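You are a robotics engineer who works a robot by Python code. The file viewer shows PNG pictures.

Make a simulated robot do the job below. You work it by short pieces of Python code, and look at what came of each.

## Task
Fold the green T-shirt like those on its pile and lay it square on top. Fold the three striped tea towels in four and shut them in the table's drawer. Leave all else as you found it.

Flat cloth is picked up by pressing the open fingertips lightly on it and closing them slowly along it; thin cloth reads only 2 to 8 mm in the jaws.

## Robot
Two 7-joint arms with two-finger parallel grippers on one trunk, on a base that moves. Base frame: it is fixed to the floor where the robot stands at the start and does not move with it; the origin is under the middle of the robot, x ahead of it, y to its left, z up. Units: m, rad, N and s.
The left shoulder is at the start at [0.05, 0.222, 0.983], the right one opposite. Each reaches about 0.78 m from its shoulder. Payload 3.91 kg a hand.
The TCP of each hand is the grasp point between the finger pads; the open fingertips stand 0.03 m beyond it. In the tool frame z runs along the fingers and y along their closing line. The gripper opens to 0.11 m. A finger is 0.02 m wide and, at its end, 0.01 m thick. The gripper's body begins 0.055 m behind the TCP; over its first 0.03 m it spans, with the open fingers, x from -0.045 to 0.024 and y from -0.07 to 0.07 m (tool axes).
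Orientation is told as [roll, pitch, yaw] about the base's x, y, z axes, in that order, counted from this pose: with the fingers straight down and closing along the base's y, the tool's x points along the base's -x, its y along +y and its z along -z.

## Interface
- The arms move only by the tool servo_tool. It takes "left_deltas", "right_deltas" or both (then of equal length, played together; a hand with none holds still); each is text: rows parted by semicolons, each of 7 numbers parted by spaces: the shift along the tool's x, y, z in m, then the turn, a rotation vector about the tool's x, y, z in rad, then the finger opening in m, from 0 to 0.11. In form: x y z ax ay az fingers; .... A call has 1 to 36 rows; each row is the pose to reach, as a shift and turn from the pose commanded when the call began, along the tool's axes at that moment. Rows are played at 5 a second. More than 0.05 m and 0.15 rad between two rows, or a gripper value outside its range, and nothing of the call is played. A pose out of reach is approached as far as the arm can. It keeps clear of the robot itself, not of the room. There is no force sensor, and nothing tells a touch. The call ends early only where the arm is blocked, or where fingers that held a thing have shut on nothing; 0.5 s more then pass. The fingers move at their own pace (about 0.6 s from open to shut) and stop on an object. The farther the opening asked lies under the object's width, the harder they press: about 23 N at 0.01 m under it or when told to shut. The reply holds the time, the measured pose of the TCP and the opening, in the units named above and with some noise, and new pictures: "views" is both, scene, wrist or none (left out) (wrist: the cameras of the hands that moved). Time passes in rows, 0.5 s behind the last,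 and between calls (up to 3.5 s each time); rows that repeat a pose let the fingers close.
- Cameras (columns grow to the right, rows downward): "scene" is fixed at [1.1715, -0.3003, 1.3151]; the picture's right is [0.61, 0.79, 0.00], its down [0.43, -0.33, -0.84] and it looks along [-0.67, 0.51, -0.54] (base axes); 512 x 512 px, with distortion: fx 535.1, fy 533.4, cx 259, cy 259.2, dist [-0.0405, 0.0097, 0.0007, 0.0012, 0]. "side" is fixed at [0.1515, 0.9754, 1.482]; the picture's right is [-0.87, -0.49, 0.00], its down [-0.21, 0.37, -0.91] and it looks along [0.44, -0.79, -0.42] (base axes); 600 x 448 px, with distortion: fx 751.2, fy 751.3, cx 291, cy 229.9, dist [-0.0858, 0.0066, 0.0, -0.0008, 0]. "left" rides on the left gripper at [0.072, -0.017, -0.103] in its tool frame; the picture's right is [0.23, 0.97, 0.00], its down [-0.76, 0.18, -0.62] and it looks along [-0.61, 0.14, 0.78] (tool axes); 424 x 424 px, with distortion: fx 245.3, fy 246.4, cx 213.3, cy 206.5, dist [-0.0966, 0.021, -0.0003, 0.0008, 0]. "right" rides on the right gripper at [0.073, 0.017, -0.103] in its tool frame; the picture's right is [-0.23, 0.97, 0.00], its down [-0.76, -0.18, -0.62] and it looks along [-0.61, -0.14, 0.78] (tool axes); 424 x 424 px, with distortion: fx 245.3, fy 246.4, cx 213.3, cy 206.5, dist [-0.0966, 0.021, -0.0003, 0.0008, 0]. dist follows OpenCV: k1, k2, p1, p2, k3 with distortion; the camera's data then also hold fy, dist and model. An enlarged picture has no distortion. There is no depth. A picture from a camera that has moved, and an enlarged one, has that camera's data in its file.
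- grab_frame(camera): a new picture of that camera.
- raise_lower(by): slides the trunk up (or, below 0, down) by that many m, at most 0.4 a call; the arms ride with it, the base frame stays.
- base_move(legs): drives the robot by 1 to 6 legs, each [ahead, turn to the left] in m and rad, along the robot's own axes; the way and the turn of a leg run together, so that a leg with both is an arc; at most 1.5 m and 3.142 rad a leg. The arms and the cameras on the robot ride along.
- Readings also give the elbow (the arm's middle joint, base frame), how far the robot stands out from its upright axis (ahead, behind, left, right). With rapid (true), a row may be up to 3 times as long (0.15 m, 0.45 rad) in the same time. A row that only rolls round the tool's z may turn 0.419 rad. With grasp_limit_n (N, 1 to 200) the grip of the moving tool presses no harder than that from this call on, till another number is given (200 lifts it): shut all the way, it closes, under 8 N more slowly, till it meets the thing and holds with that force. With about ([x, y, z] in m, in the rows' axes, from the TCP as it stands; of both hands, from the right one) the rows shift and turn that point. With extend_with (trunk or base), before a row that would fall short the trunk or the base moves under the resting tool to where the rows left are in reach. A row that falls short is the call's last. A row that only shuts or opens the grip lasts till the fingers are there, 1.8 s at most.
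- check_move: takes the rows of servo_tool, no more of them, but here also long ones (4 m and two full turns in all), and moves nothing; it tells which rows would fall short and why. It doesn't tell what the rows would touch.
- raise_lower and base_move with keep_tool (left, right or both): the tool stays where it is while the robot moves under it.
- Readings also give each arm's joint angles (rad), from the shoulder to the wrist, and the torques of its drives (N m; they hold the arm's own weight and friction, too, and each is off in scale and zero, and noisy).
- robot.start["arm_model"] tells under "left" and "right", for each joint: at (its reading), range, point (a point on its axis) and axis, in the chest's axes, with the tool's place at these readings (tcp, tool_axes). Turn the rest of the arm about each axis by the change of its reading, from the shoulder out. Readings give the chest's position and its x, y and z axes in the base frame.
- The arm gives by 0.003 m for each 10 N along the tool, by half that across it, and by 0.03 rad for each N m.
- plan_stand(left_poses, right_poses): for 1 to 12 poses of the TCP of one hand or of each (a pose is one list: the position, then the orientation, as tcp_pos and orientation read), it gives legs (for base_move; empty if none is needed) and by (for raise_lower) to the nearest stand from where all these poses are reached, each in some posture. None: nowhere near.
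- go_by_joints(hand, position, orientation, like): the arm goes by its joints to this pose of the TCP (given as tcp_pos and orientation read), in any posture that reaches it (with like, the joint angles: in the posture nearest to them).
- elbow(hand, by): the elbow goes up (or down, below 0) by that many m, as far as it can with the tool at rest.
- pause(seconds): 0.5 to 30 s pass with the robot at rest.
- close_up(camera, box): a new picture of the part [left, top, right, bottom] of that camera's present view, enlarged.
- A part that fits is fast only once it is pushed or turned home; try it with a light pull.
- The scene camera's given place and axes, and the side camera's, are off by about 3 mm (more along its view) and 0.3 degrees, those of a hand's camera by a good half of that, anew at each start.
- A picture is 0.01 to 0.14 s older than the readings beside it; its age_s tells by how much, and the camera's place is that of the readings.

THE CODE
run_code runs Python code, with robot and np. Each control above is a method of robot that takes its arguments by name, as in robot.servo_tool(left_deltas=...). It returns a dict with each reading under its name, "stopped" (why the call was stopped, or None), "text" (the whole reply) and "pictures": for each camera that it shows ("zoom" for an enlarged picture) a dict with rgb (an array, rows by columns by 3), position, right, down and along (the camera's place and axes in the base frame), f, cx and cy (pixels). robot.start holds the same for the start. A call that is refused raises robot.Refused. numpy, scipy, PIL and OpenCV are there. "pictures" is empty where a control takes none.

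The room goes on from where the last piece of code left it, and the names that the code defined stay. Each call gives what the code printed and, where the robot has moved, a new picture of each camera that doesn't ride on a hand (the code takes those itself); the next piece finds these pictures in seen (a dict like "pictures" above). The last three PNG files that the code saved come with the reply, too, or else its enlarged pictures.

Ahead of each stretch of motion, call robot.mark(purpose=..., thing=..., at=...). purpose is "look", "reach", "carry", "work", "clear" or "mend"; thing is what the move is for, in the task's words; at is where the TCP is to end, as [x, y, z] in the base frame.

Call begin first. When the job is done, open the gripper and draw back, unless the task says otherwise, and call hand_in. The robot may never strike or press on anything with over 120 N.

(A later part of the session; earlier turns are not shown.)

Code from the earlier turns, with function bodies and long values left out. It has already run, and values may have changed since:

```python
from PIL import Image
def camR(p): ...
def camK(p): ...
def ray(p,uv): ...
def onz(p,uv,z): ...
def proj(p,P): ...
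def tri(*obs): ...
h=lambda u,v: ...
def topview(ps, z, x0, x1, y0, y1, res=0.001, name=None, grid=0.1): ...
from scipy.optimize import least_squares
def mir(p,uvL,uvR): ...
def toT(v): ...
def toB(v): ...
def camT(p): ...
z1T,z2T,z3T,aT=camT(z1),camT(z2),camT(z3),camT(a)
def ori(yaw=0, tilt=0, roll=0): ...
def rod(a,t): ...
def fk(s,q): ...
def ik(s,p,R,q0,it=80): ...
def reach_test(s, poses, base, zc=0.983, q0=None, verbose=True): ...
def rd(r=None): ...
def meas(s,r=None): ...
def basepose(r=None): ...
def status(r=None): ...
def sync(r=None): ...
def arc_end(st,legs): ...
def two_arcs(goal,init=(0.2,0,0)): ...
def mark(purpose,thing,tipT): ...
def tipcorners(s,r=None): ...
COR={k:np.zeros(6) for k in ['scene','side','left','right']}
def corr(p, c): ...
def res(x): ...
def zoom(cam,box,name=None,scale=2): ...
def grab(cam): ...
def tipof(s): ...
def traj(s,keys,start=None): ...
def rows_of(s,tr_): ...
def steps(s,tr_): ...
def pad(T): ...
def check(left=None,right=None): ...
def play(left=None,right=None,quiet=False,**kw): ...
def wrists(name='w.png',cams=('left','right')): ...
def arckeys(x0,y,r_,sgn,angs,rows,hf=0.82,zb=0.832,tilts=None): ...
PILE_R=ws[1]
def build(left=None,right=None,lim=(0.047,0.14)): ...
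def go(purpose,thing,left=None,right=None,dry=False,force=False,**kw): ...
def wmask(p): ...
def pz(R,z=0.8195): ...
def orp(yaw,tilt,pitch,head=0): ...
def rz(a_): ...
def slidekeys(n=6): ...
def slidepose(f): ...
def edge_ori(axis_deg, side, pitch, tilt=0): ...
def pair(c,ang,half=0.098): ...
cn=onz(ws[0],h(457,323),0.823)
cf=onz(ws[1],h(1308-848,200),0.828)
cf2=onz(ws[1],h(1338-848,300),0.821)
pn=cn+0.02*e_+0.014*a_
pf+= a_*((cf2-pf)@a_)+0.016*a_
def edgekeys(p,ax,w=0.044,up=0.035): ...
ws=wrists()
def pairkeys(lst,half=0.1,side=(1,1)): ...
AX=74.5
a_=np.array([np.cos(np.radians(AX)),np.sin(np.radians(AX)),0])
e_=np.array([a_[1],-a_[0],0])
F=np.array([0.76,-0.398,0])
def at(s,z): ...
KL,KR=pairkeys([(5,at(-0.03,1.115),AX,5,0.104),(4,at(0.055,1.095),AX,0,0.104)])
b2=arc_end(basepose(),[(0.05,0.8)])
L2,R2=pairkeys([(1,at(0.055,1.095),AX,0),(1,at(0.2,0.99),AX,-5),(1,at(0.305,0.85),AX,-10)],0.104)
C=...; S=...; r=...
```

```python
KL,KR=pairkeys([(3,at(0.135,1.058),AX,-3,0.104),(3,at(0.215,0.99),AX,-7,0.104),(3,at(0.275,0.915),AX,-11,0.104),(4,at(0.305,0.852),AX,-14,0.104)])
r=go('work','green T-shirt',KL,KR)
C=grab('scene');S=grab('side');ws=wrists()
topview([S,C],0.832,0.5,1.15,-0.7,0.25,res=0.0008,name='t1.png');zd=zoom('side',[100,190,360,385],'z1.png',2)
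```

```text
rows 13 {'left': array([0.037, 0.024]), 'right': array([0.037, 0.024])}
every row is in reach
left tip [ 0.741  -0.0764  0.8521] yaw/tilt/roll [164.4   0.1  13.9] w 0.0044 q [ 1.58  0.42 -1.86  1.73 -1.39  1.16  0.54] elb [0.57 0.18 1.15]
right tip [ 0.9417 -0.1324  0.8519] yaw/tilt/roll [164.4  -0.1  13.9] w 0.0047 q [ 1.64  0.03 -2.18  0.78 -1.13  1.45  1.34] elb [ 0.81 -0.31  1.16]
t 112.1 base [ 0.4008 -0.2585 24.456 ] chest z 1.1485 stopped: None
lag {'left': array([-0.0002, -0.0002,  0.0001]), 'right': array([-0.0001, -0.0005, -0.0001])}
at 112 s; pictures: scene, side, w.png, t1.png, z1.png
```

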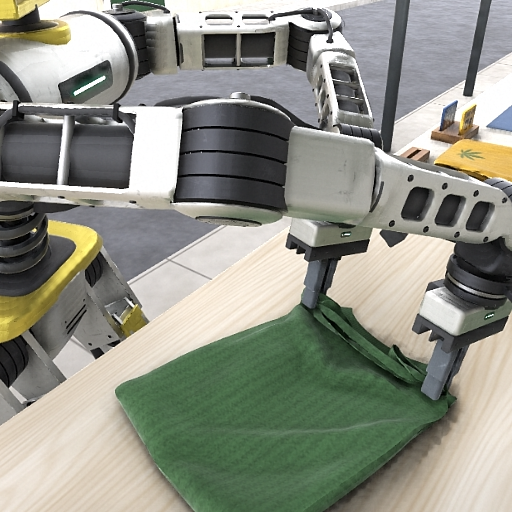

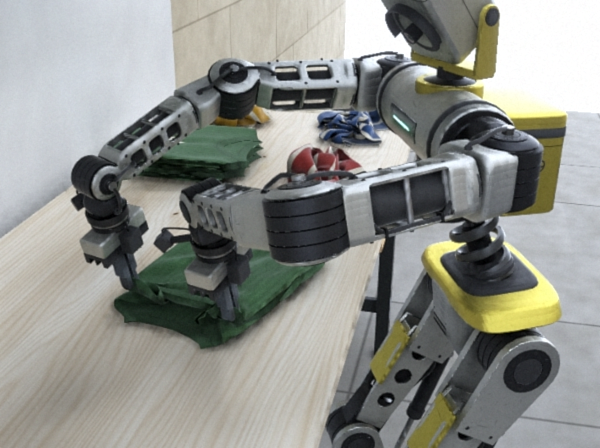

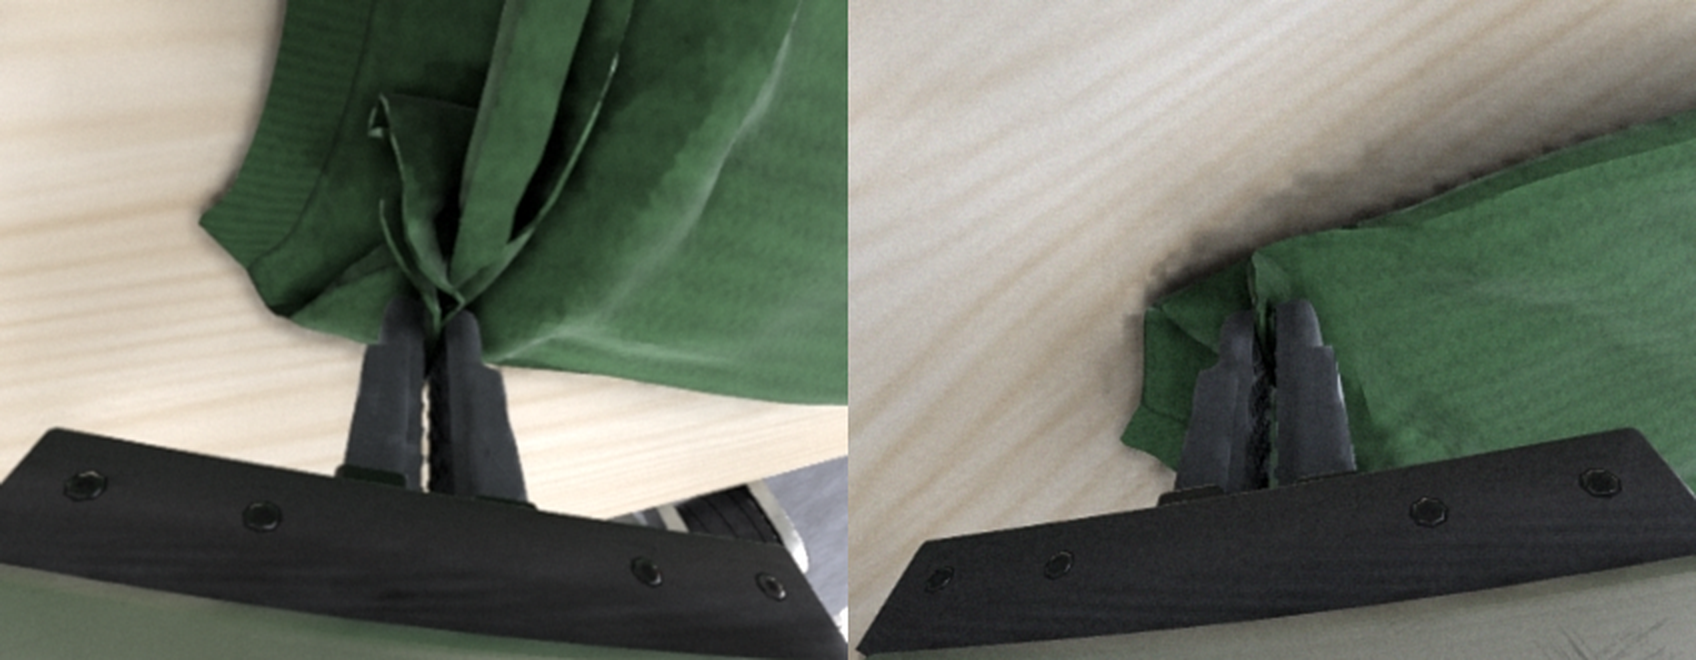

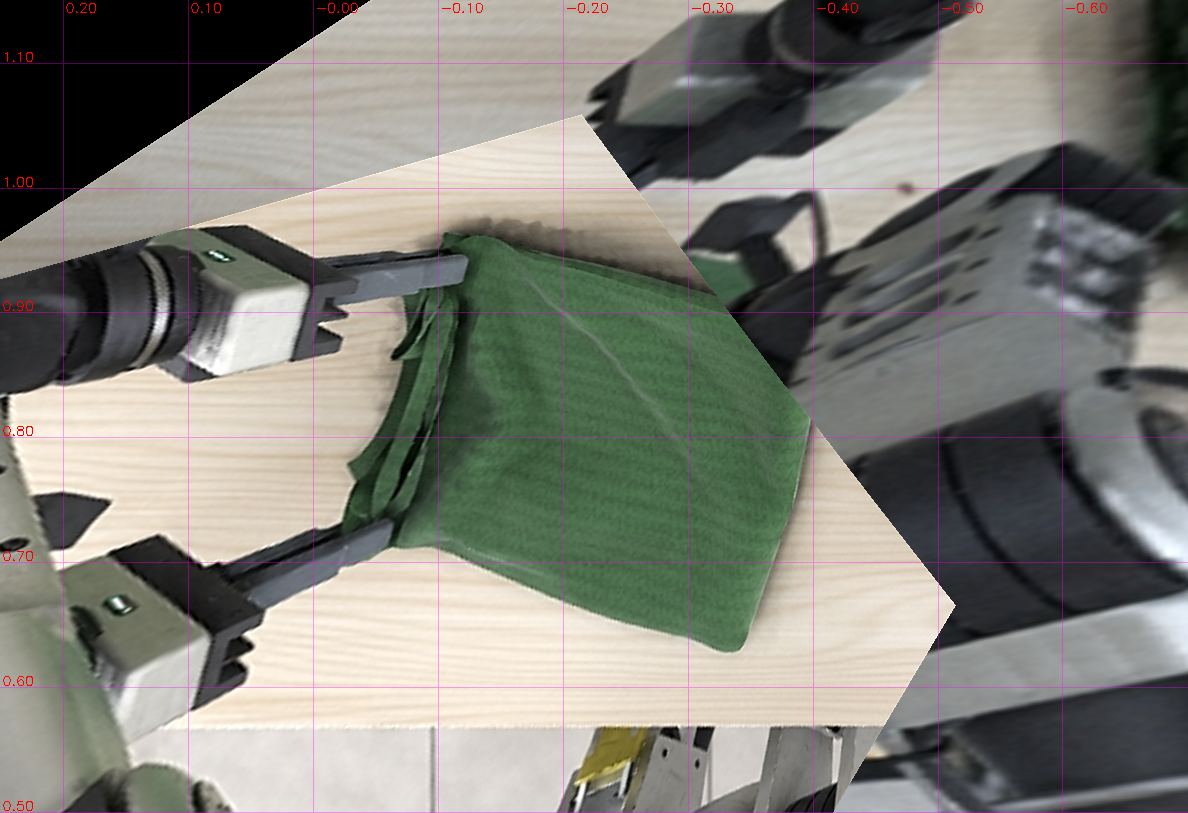

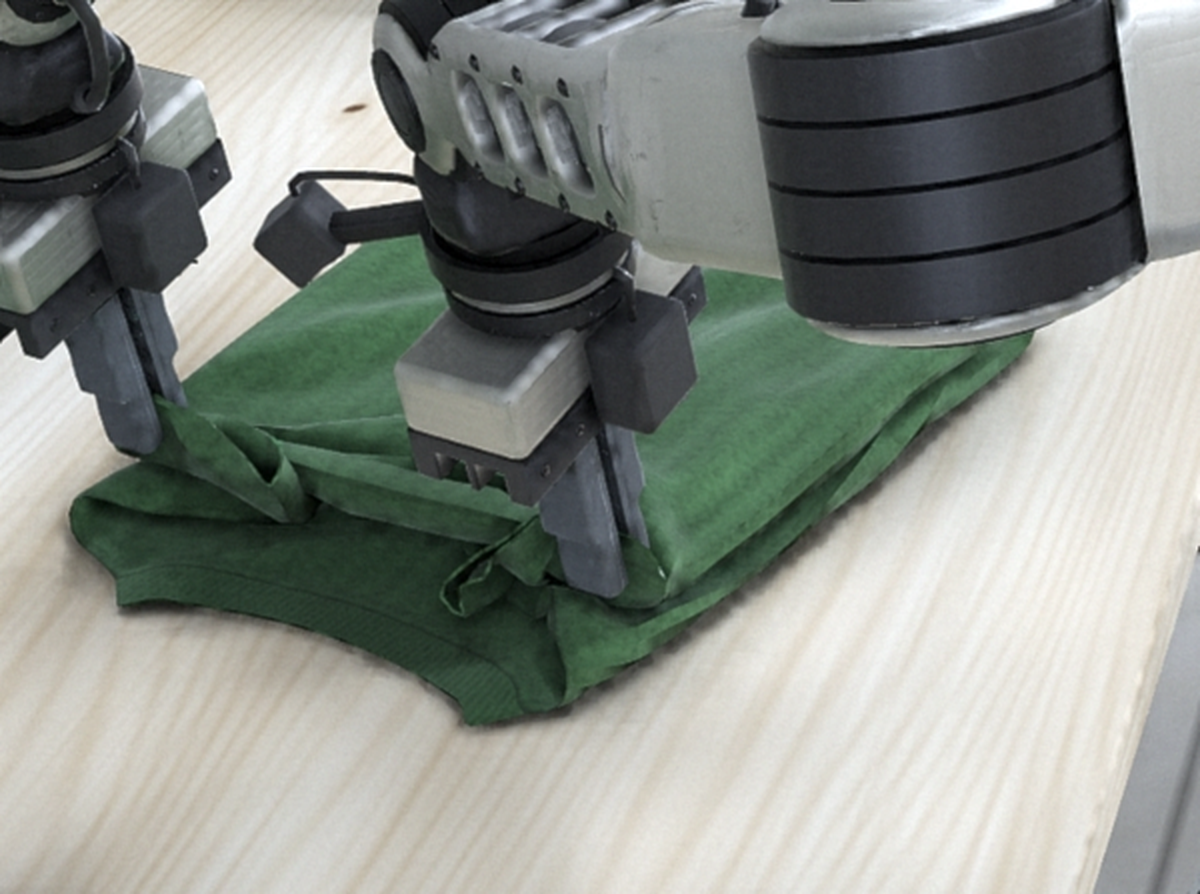

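```python
def se(p): d=np.array(p,float)-F;return round(float(d@a_),4),round(float(d@e_),4)
print([se(onz(ws[0],h(*uv),0.823)) for uv in [(199,220),(248,270),(275,315)]],[se(onz(ws[1],h(u-848,v),0.823)) for u,v in [(1146,308),(1143,402),(1120,440)]])
def stackpose(s_in,e,z_in,gap,pitch,tilt=0):
    # inner (-a) pad edge at s_in, height z_in ; returns the tip centre
    R=edge_ori(AX,1,pitch,tilt);y=R[:,1]*np.sign(R[:,1]@a_)
    return F+s_in*a_+e*e_+[0,0,z_in+0.01*abs(R[2,0])]+y*gap/2,R,gap
def tpose(n,*a,**k): p,R,g=stackpose(*a,**k);return (n,p,R,g)
OL=[tpose(3,0.304,-0.104,0.85,0.052,-9),tpose(4,0.309,-0.104,0.828,0.055,-7)]
OR=[tpose(3,0.303,0.102,0.85,0.046,-9),tpose(4,0.304,0.102,0.828,0.048,-7)]
go('work','green T-shirt',OL+[tpose(3,0.309,-0.104,0.828,0.02,-19)],OR+[tpose(3,0.304,0.102,0.828,0.02,-19)],dry=True)
```

```text
[(0.3697, -0.0882), (0.3556, -0.1025), (0.3465, -0.1178)] [(0.3418, 0.1129), (0.3569, 0.0782), (0.3719, 0.0652)]
rows 10 {'left': array([0.01 , 0.084]), 'right': array([0.009, 0.084])}
every row is in reach
NOT PLAYED
at 112 s; pictures: scene, side
```

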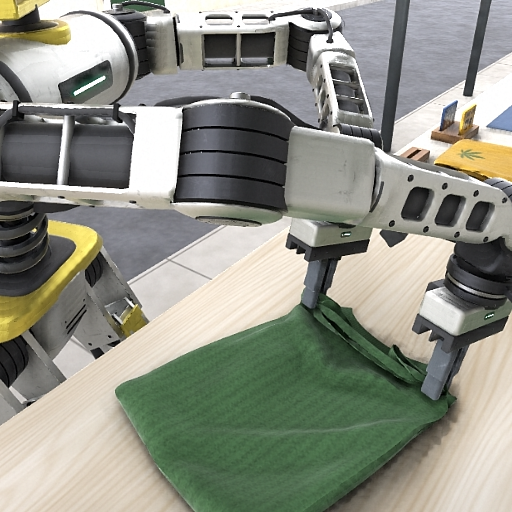

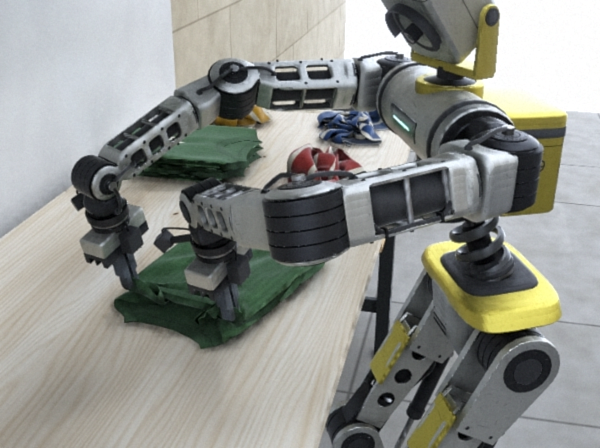

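```python
OL=[tpose(3,0.304,-0.104,0.85,0.058,-8),tpose(4,0.309,-0.104,0.8268,0.06,-5)]
OR=[tpose(3,0.303,0.102,0.85,0.05,-8),tpose(4,0.304,0.102,0.8268,0.052,-5)]
r=go('reach','green T-shirt',OL,OR)
ws=wrists();zd=zoom('side',[100,250,260,370],'z1.png',2)
```

```text
rows 7 {'left': array([0.012, 0.041]), 'right': array([0.01 , 0.041])}
every row is in reach
left tip [ 0.7502 -0.0445  0.8262] yaw/tilt/roll [164.4  -0.2   5.1] w 0.0582 q [ 1.6   0.39 -1.96  1.71 -1.52  1.14  0.58] elb [0.57 0.17 1.15]
right tip [ 0.9466 -0.1078  0.8264] yaw/tilt/roll [164.4  -0.2   5.2] w 0.053 q [ 1.6   0.06 -2.15  0.82 -1.15  1.27  1.36] elb [ 0.81 -0.32  1.15]
t 114.1 base [ 0.4008 -0.2585 24.456 ] chest z 1.1487 stopped: None
lag {'left': array([-0.0002, -0.0007,  0.002 ]), 'right': array([ 0.0001, -0.0003,  0.0019])}
at 114 s; pictures: scene, side, w.png, z1.png
```

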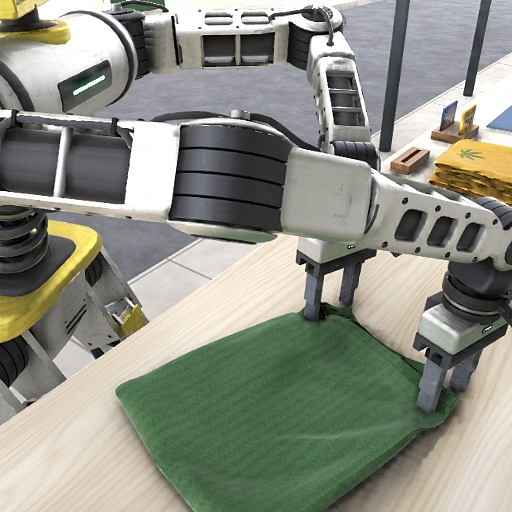

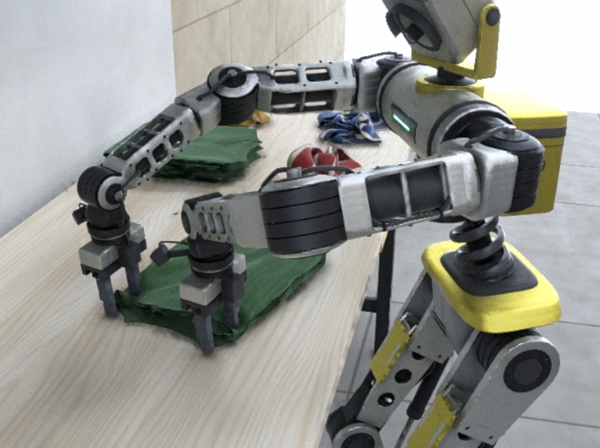

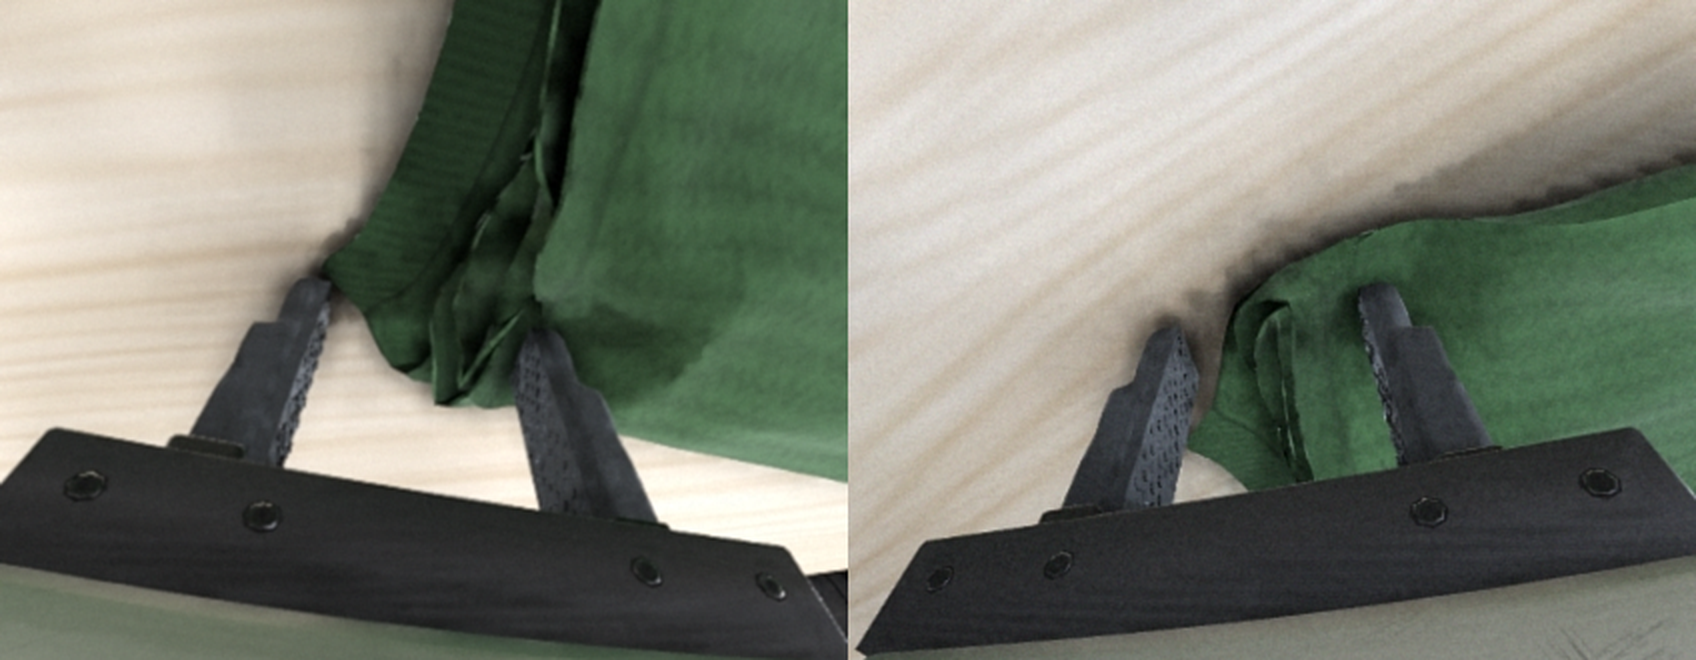

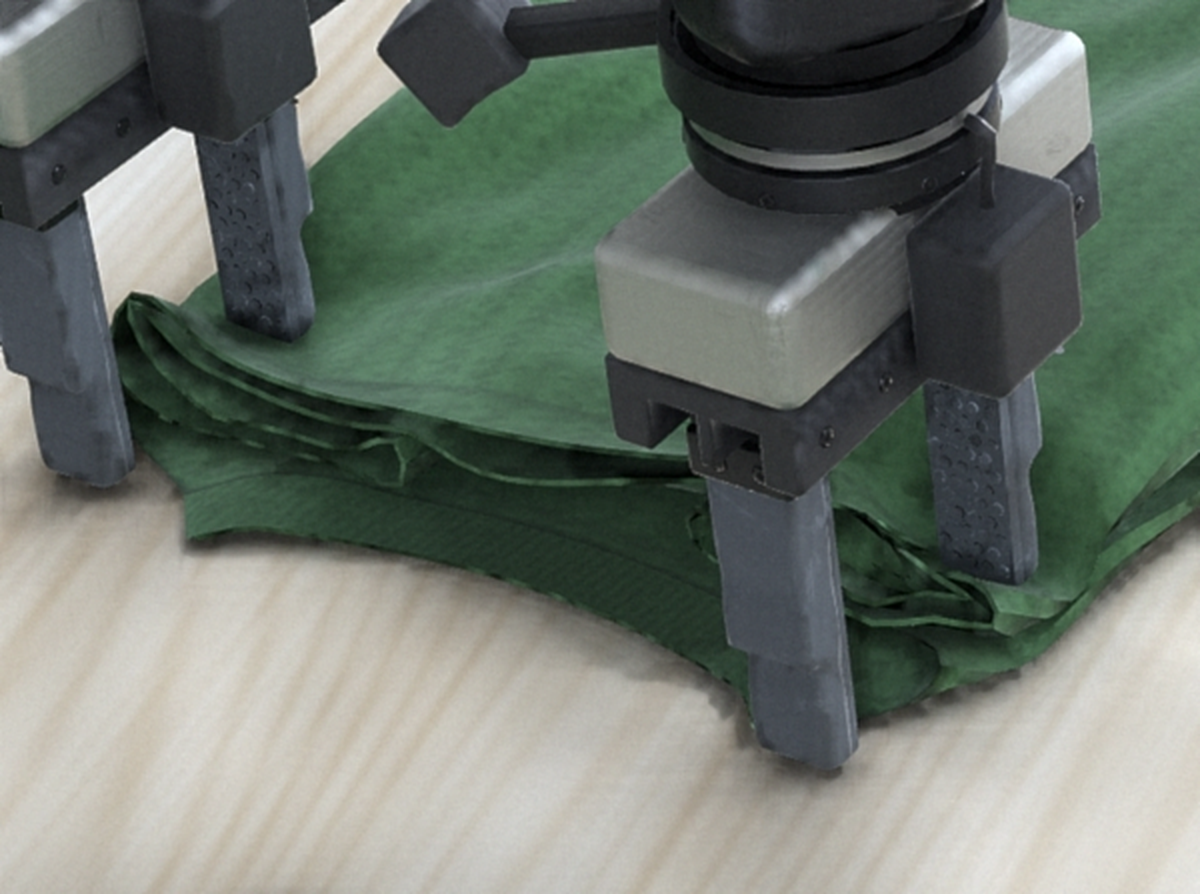

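```python
def closekeys(s_in,e,g0):
    K=[]
    for g in np.linspace(g0,0.018,6):
        K.append(tpose(1 if g<g0 else 2,s_in,e,0.8265,g,-min(16,np.degrees(np.arcsin(0.0092/(g+0.01))))))
    n,p,R,g=tpose(2,s_in,e,0.8265,0.011,-16);K+= [(2,p,R,0.0),(1,None,None,0.0),(4,p-0.012*a_+[0,0,0.06],edge_ori(AX,1,-10),None)]
    return K
r=go('work','green T-shirt',closekeys(0.309,-0.104,0.06),closekeys(0.304,0.102,0.052))
ws=wrists();zd=zoom('side',[100,230,280,365],'z1.png',2)
```

```text
rows 14 {'left': array([0.021, 0.049]), 'right': array([0.021, 0.045])}
every row is in reach
left tip [ 0.7405 -0.0787  0.8854] yaw/tilt/roll [164.3   0.1   9.8] w 0.0049 q [ 1.68  0.4  -1.85  1.78 -1.38  1.22  0.62] elb [0.57 0.17 1.17]
right tip [ 0.9376 -0.1396  0.8847] yaw/tilt/roll [164.4  -0.1  10. ] w 0.007 q [ 1.74  0.16 -2.14  1.   -1.14  1.4   1.42] elb [ 0.82 -0.35  1.19]
t 117.4 base [ 0.4008 -0.2585 24.456 ] chest z 1.1484 stopped: None
lag {'left': array([-0.0001,  0.0001,  0.0005]), 'right': array([-0.0001, -0.0008, -0.0003])}
at 118 s; pictures: scene, side, w.png, z1.png
```

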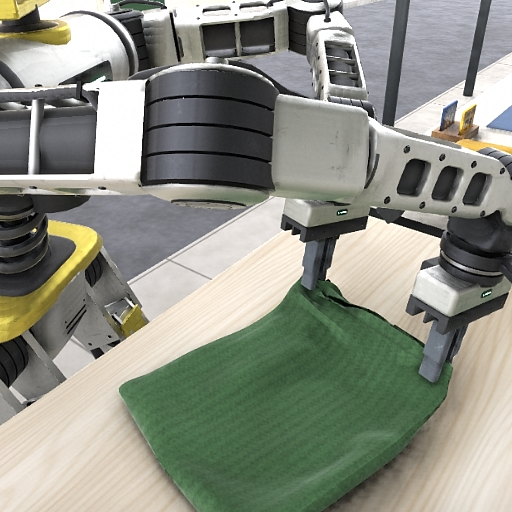

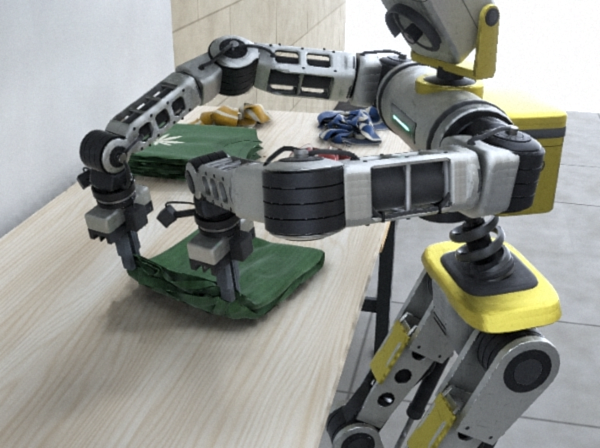

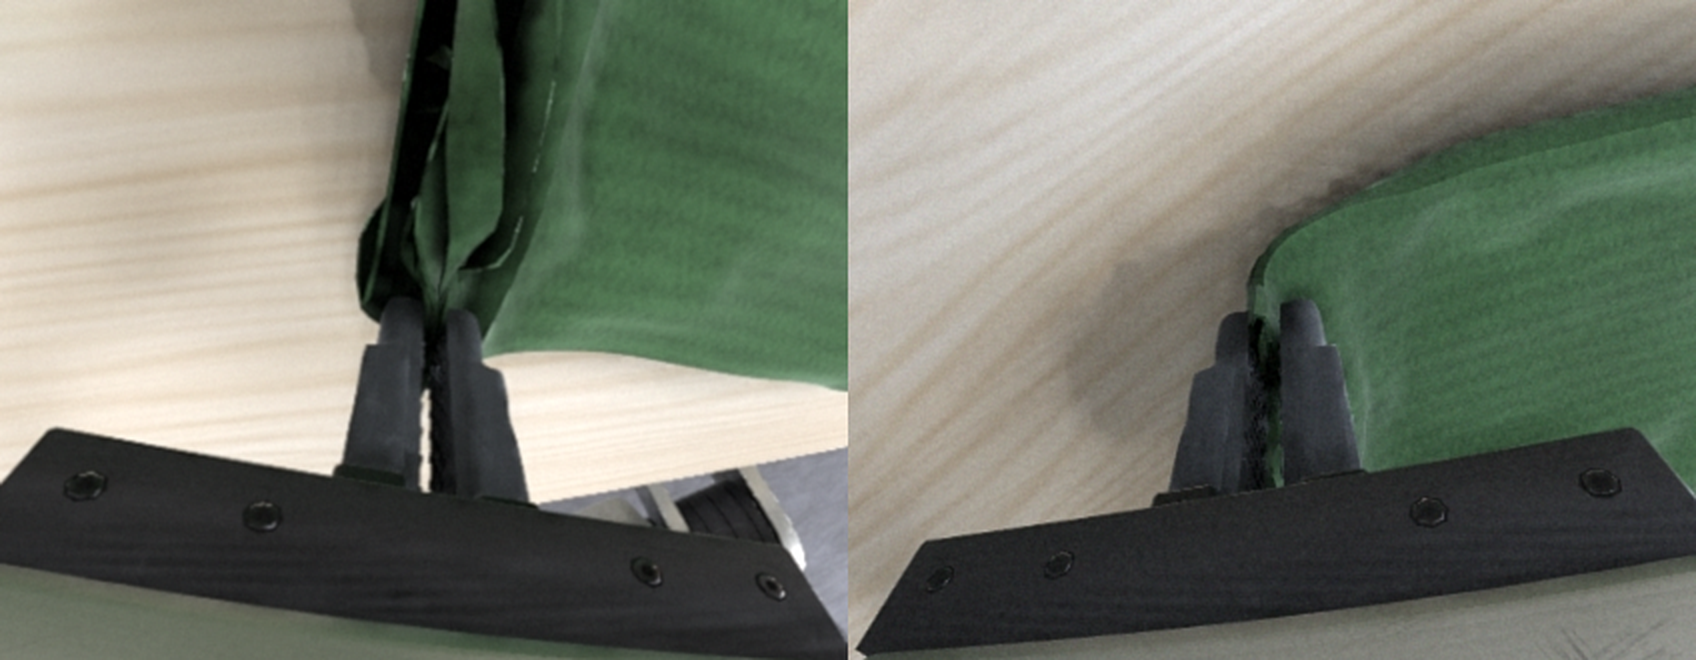

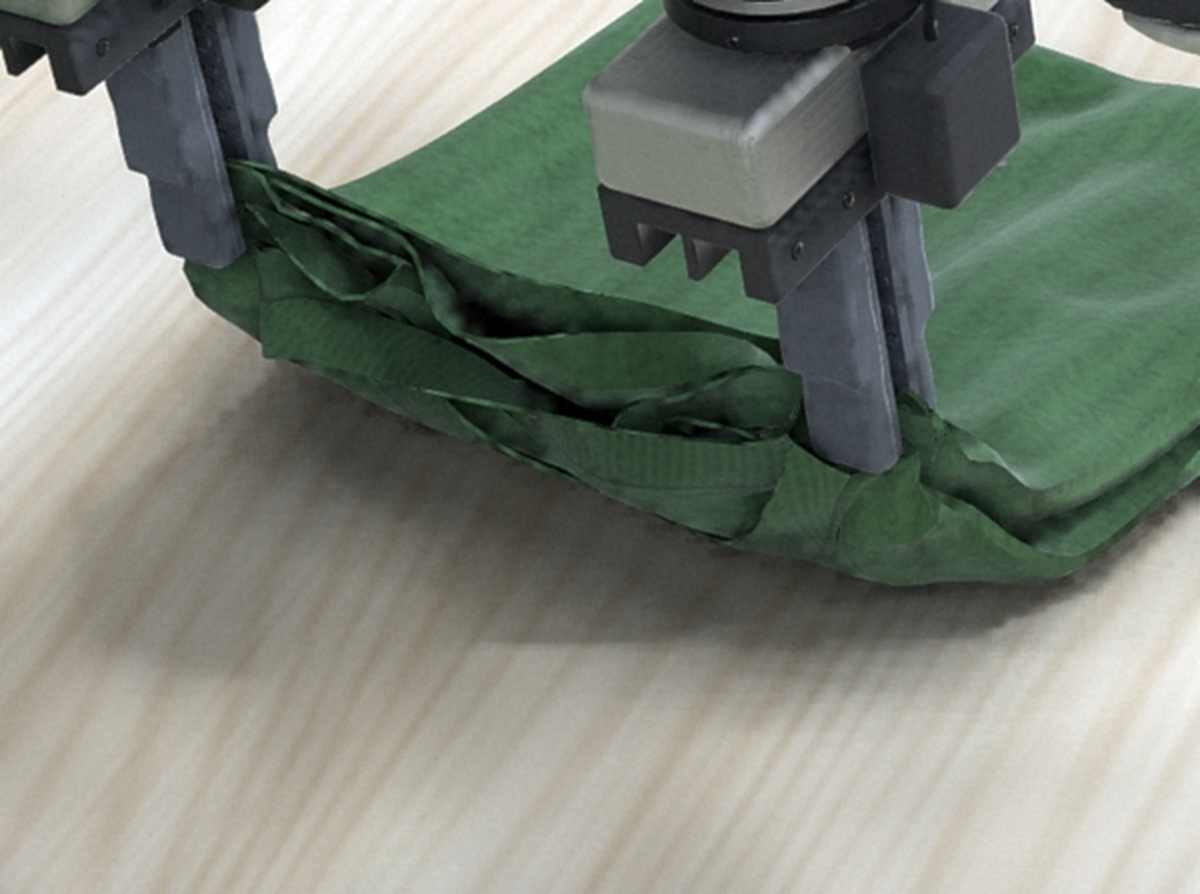

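```python
z_=zoom('side',[200,275,260,325],'z1.png',1.6)
z_=zoom('side',[110,250,170,300],'z2.png',1.6)
z_=zoom('left',[150,60,290,200],'z3.png',2)
```

```text
at 118 s; pictures: z1.png, z2.png, z3.png
```

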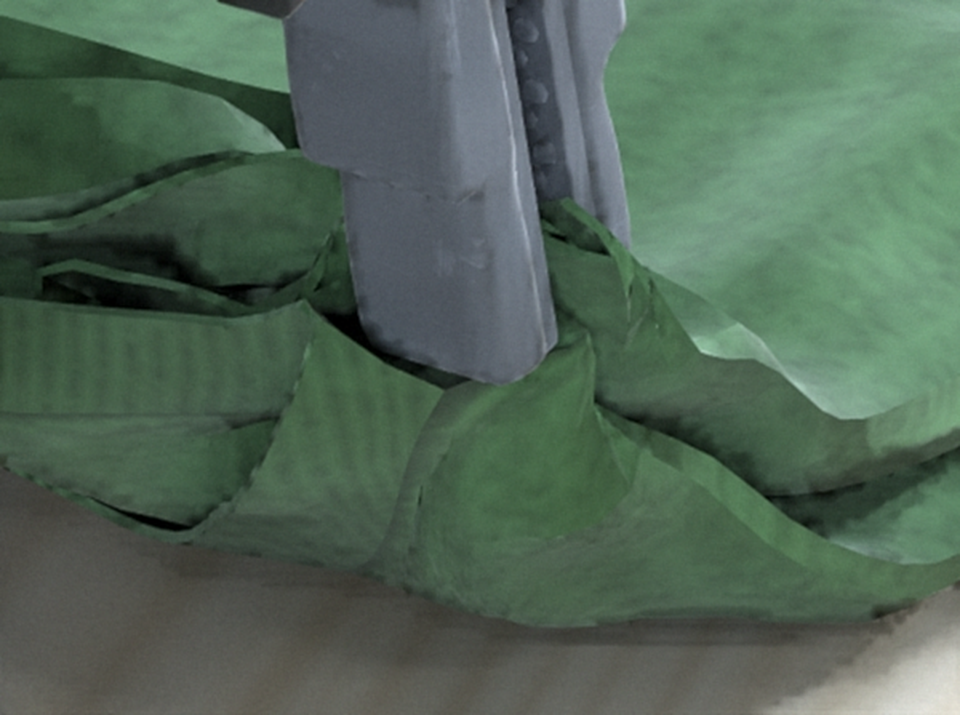

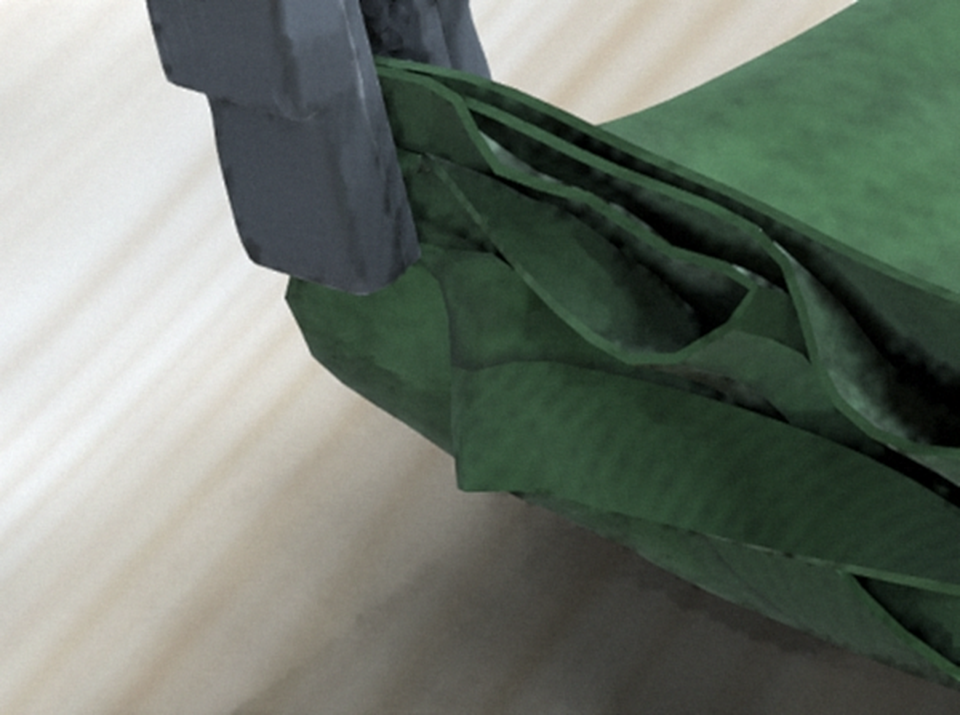

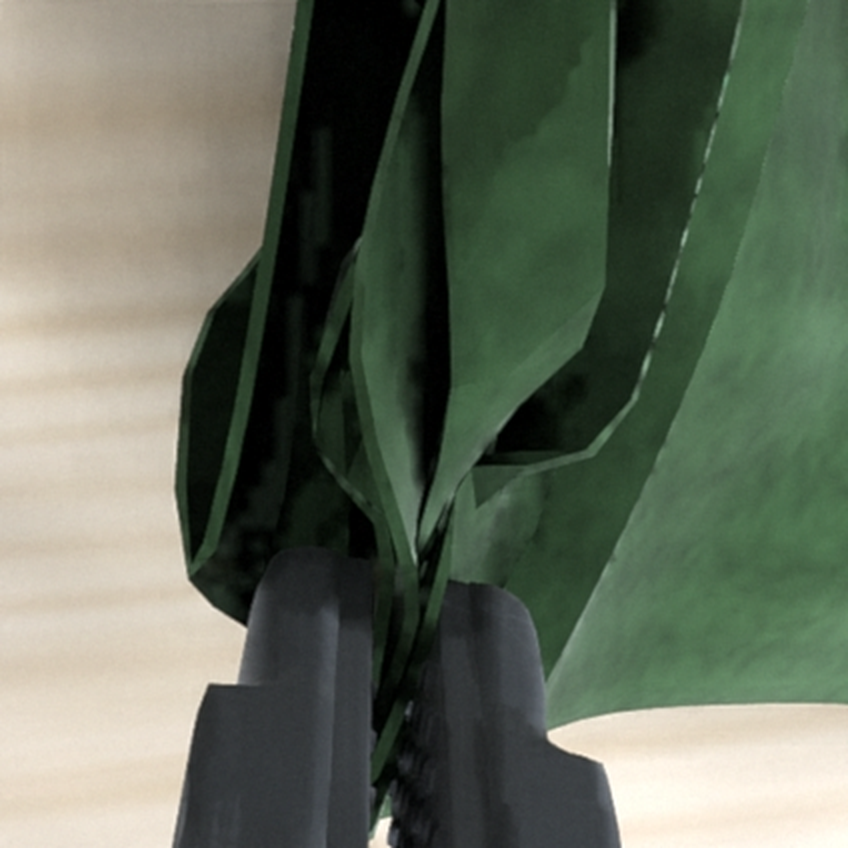

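```python
bp=basepose();hd=bp[2];fw=np.array([np.cos(np.radians(hd)),np.sin(np.radians(hd)),0]);B0=np.array([bp[0],bp[1],0])
KL,KR=pairkeys([(4,at(0.262,1.0),AX,-5,0.104),(5,at(0.25,1.15),AX-8,5,0.104),(7,B0+0.47*fw+[0,0,1.26],hd,35,0.104)])
r=go('carry','green T-shirt',KL,KR)
LAY=[((1.0,-0.83,1.27),45),((1.235,-0.83,1.23),72),((1.235,-0.83,1.19),72),((1.1,-0.83,1.05),60),((0.95,-0.83,0.885),50)]
L2,R2=pairkeys([(1,c,0,p_) for c,p_ in LAY],0.104)
reach_test('left',[k[1:3] for k in L2],(0.435,-0.83,0),1.148,rd()['left_joint angles']);reach_test('right',[k[1:3] for k in R2],(0.435,-0.83,0),1.148,rd()['right_joint angles'])
ws=wrists();zd=zoom('side',[90,40,370,350],'z1.png',2)
```

```text
rows 17 {'left': array([0.041, 0.133]), 'right': array([0.04 , 0.133])}
every row is in reach
left tip [0.7863 0.0305 1.2604] yaw/tilt/roll [114.5   0.1 -34.9] w 0.0047 q [ 2.31  0.52 -1.52  1.62 -1.45  1.68 -0.45] elb [0.48 0.16 1.33]
right tip [ 0.872  -0.1577  1.2594] yaw/tilt/roll [114.2  -0.2 -35. ] w 0.0068 q [ 2.68  0.45 -2.02  1.63 -1.13  1.35  2.6 ] elb [ 0.7  -0.49  1.39]
t 121.4 base [ 0.4008 -0.2585 24.456 ] chest z 1.1484 stopped: None
lag {'left': array([ 0.0007, -0.0003,  0.0004]), 'right': array([ 0.0003,  0.001 , -0.0006])}
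left [ 1.    -0.726  1.27 ] err 0.000 [ 2.23  0.44 -1.58  1.43 -1.67  1.5  -0.59] elbow [ 0.7  -0.5   1.32]
left [ 1.235 -0.726  1.23 ] err 0.000 [ 1.87  0.07 -1.68  0.57 -2.1   0.72 -0.77] elbow [ 0.77 -0.61  1.23]
left [ 1.235 -0.726  1.19 ] err 0.000 [ 1.83  0.12 -1.74  0.69 -2.21  0.7  -0.61] elbow [ 0.77 -0.59  1.22]
left [ 1.1   -0.726  1.05 ] err 0.000 [ 1.79  0.48 -1.84  1.58 -2.43  1.04 -0.12] elbow [ 0.75 -0.49  1.2 ]
left [ 0.95  -0.726  0.885] err 0.000 [ 1.56  0.57 -2.    2.04 -2.71  1.28  0.26] elbow [ 0.74 -0.46  1.14]
right [ 1.    -0.934  1.27 ] err 0.000 [ 2.56  0.37 -2.08  1.43 -1.3   1.18  2.53] elbow [ 0.65 -1.14  1.38]
right [ 1.235 -0.934  1.23 ] err 0.000 [ 2.01  0.02 -2.19  0.57 -1.67  0.58  2.45] elbow [ 0.76 -1.04  1.26]
right [ 1.235 -0.934  1.19 ] err 0.000 [ 2.    0.05 -2.28  0.69 -1.8   0.52  2.68] elbow [ 0.76 -1.05  1.26]
right [ 1.1   -0.934  1.05 ] err 0.000 [ 1.73  0.49 -1.75  1.58 -2.46  1.08  2.97] elbow [ 0.75 -1.18  1.19]
right [ 0.95  -0.934  0.885] err 0.007 [ 1.08  0.64 -1.43  2.03 -2.83  1.43  2.97] elbow [ 0.71 -1.21  1.03]
at 122 s; pictures: scene, side, w.png, z1.png
```

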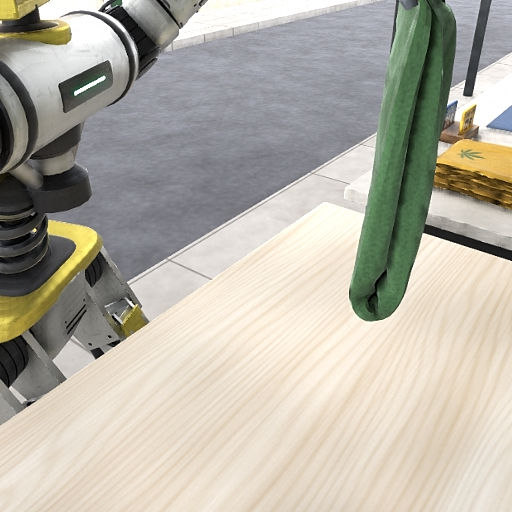

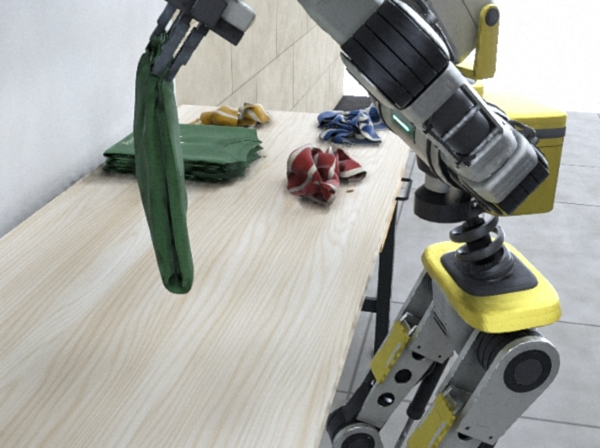

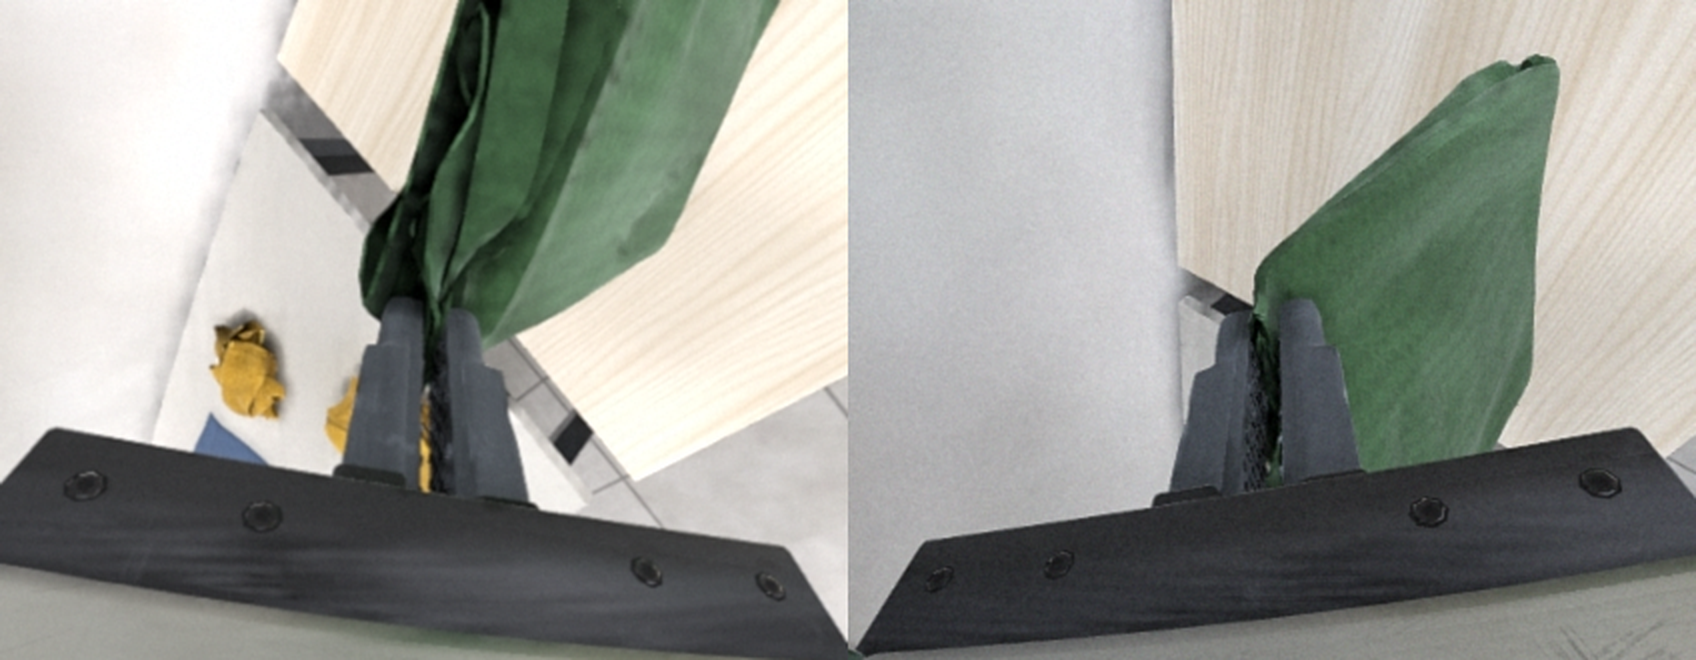

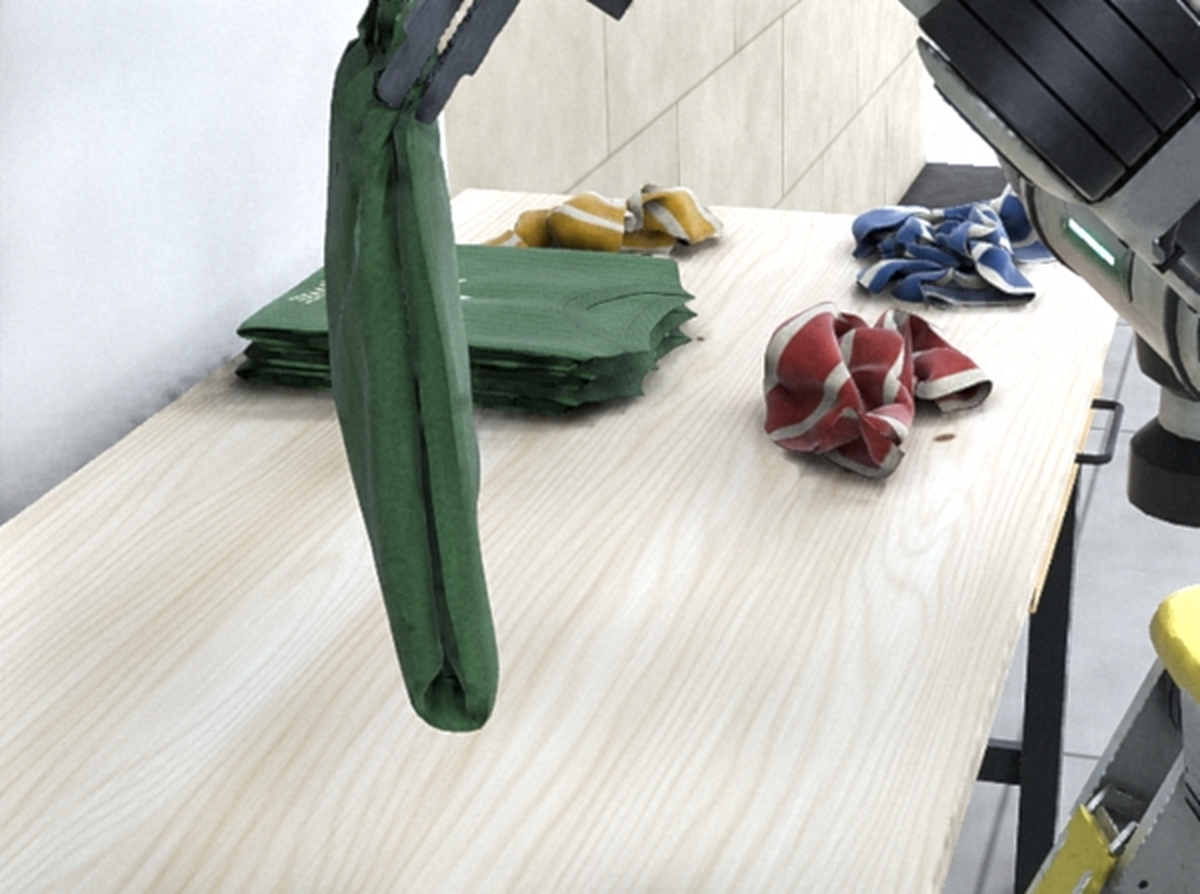

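```python
C=grab('scene')
print('right bottom',tri((C,(371,316)),(ws[1],h(1532-848,62))),'left bottom',tri((zd,h(452,728)),(ws[0],h(665,247))))
z1c=corr(z1T,COR['side'])
for z in [0.865,0.87,0.875]:
    print(z,[onz(z1c,h(*uv),z)[:2] for uv in [(53,473),(362,259),(1070,310),(855,540)]])
print('bottom shirt',onz(z1c,h(52,578),0.828),onz(z1c,h(825,672),0.821))
Image.fromarray(PILE_R['rgb'][100:330,0:160]).resize((800,1150),Image.LANCZOS).save('z1.png')
for zc in [1.148,1.08]:
  for pf_ in [20,30,40]:
    LAY=[((1.235,-0.83,1.19),72),((1.1,-0.83,1.05),50),((0.95,-0.83,0.885),pf_)]
    L2,R2=pairkeys([(1,c,0,p_) for c,p_ in LAY],0.104)
    print(zc,pf_,reach_test('right',[k[1:3] for k in R2],(0.435,-0.83,0),zc,rd()['right_joint angles'],verbose=False))
```

```text
right bottom (array([ 0.8766, -0.1871,  0.967 ]), [0.0005, 0.0005]) left bottom (array([0.7707, 0.0365, 0.9513]), [0.0109, 0.0109])
0.865 [array([ 1.2852, -0.7079]), array([ 1.2841, -0.9913]), array([ 0.9704, -0.9923]), array([ 0.9684, -0.7087])]
0.87 [array([ 1.278 , -0.6949]), array([ 1.277, -0.976]), array([ 0.9658, -0.977 ]), array([ 0.9638, -0.6956])]
0.875 [array([ 1.2709, -0.6819]), array([ 1.2698, -0.9607]), array([ 0.9612, -0.9616]), array([ 0.9593, -0.6826])]
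bottom shirt [ 1.2833 -0.6946  0.828 ] [ 0.9748 -0.6881  0.821 ]
1.148 20 [0.     0.0001 0.0001]
1.148 30 [0.     0.0001 0.    ]
1.148 40 [0.     0.0001 0.    ]
1.08 20 [0.0001 0.     0.0001]
1.08 30 [0.0001 0.     0.0001]
1.08 40 [0.0001 0.     0.    ]
at 122 s; pictures: z1.png
```

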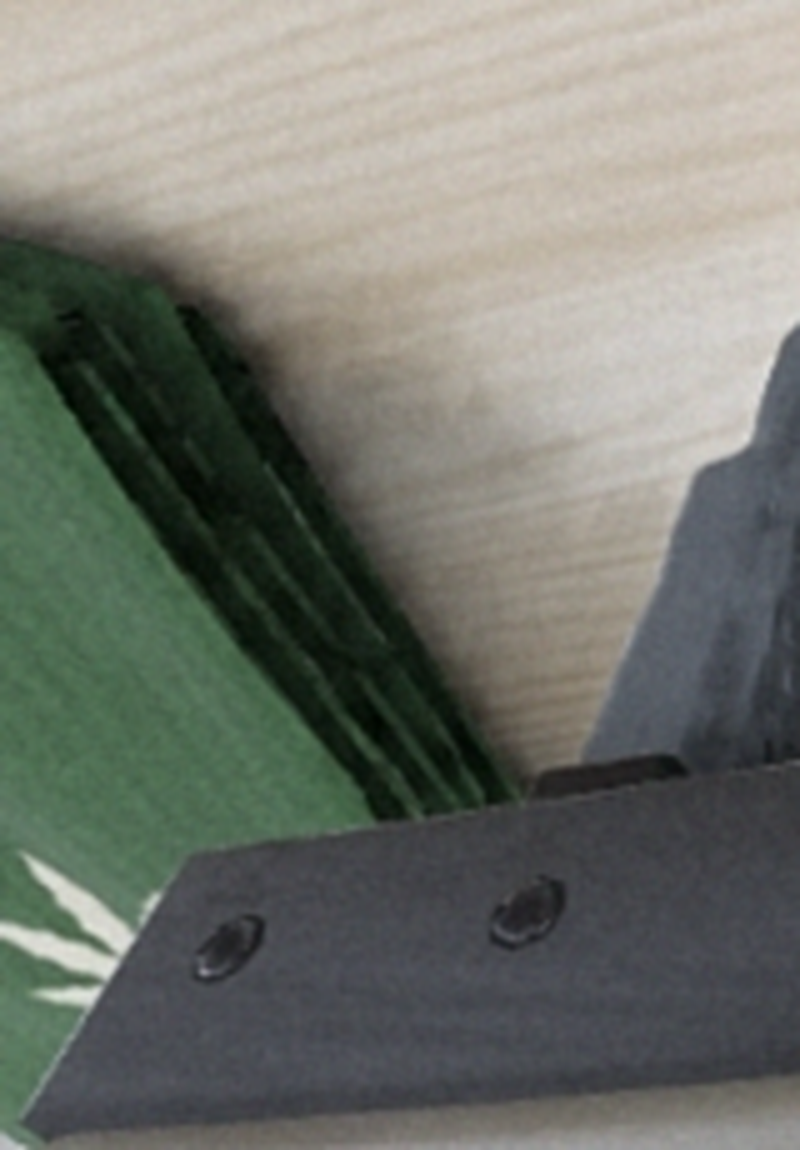

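```python
for z in [0.87,0.875,0.88]: print(z,[onz(PILE_R,uv,z)[:2] for uv in [(8,170.4),(74.4,262.4)]], onz(PILE_R,(4.5,270),z)[:2], onz(z1c,h(590,356),z)[:2])
st=basepose()
def f(q): return (arc_end(st,[(q[0],0.95),(0.05,q[1]),(q[2],-(0.95+q[1])-np.radians(st[2]))])-[0.30,-0.83,0])[:2].tolist()+[0.05*(q[1]+1.75)]
q=least_squares(f,[-0.6,-1.7,0.25]).x;legs=[[q[0],0.95],[0.05,q[1]],[q[2],-(0.95+q[1])-np.radians(st[2])]];legs=np.round(legs,4).tolist();print(legs,[arc_end(st,legs[:i]) for i in(1,2,3)])
mark('carry','green T-shirt',[0.75,-0.83,1.285])
r=robot.base_move(legs=legs);status(r);sync();ws=wrists()
```

```text
0.87 [array([ 0.9648, -0.6893]), array([ 1.1148, -0.6953])] [ 1.1094 -0.8242] [ 1.1347 -0.874 ]
0.875 [array([ 0.9635, -0.6837]), array([ 1.1101, -0.6896])] [ 1.1049 -0.8157] [ 1.1287 -0.8596]
0.88 [array([ 0.9622, -0.6782]), array([ 1.1055, -0.6839])] [ 1.1004 -0.8072] [ 1.1227 -0.8451]
[[-0.713, 0.95], [0.05, -1.75], [0.2932, 0.3732]] [array([-0.0249, -0.7971, 78.887 ]), array([  0.0135,  -0.776 , -21.3806]), array([ 0.3   , -0.83  ,  0.0021])]
left tip [ 0.7584 -0.7547  1.2594] yaw/tilt/roll [ 88.1   0.1 -35. ] w 0.0047 q [ 2.31  0.52 -1.52  1.63 -1.45  1.68 -0.45] elb [ 0.54 -0.5   1.33]
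right tip [ 0.7508 -0.9626  1.259 ] yaw/tilt/roll [ 87.8  -0.2 -34.9] w 0.0065 q [ 2.68  0.45 -2.02  1.63 -1.13  1.35  2.6 ] elb [ 0.45 -1.18  1.39]
t 132.2 base [ 0.2817 -0.8399 -2.1293] chest z 1.1484 stopped: None
at 133 s; pictures: scene, side, w.png
```

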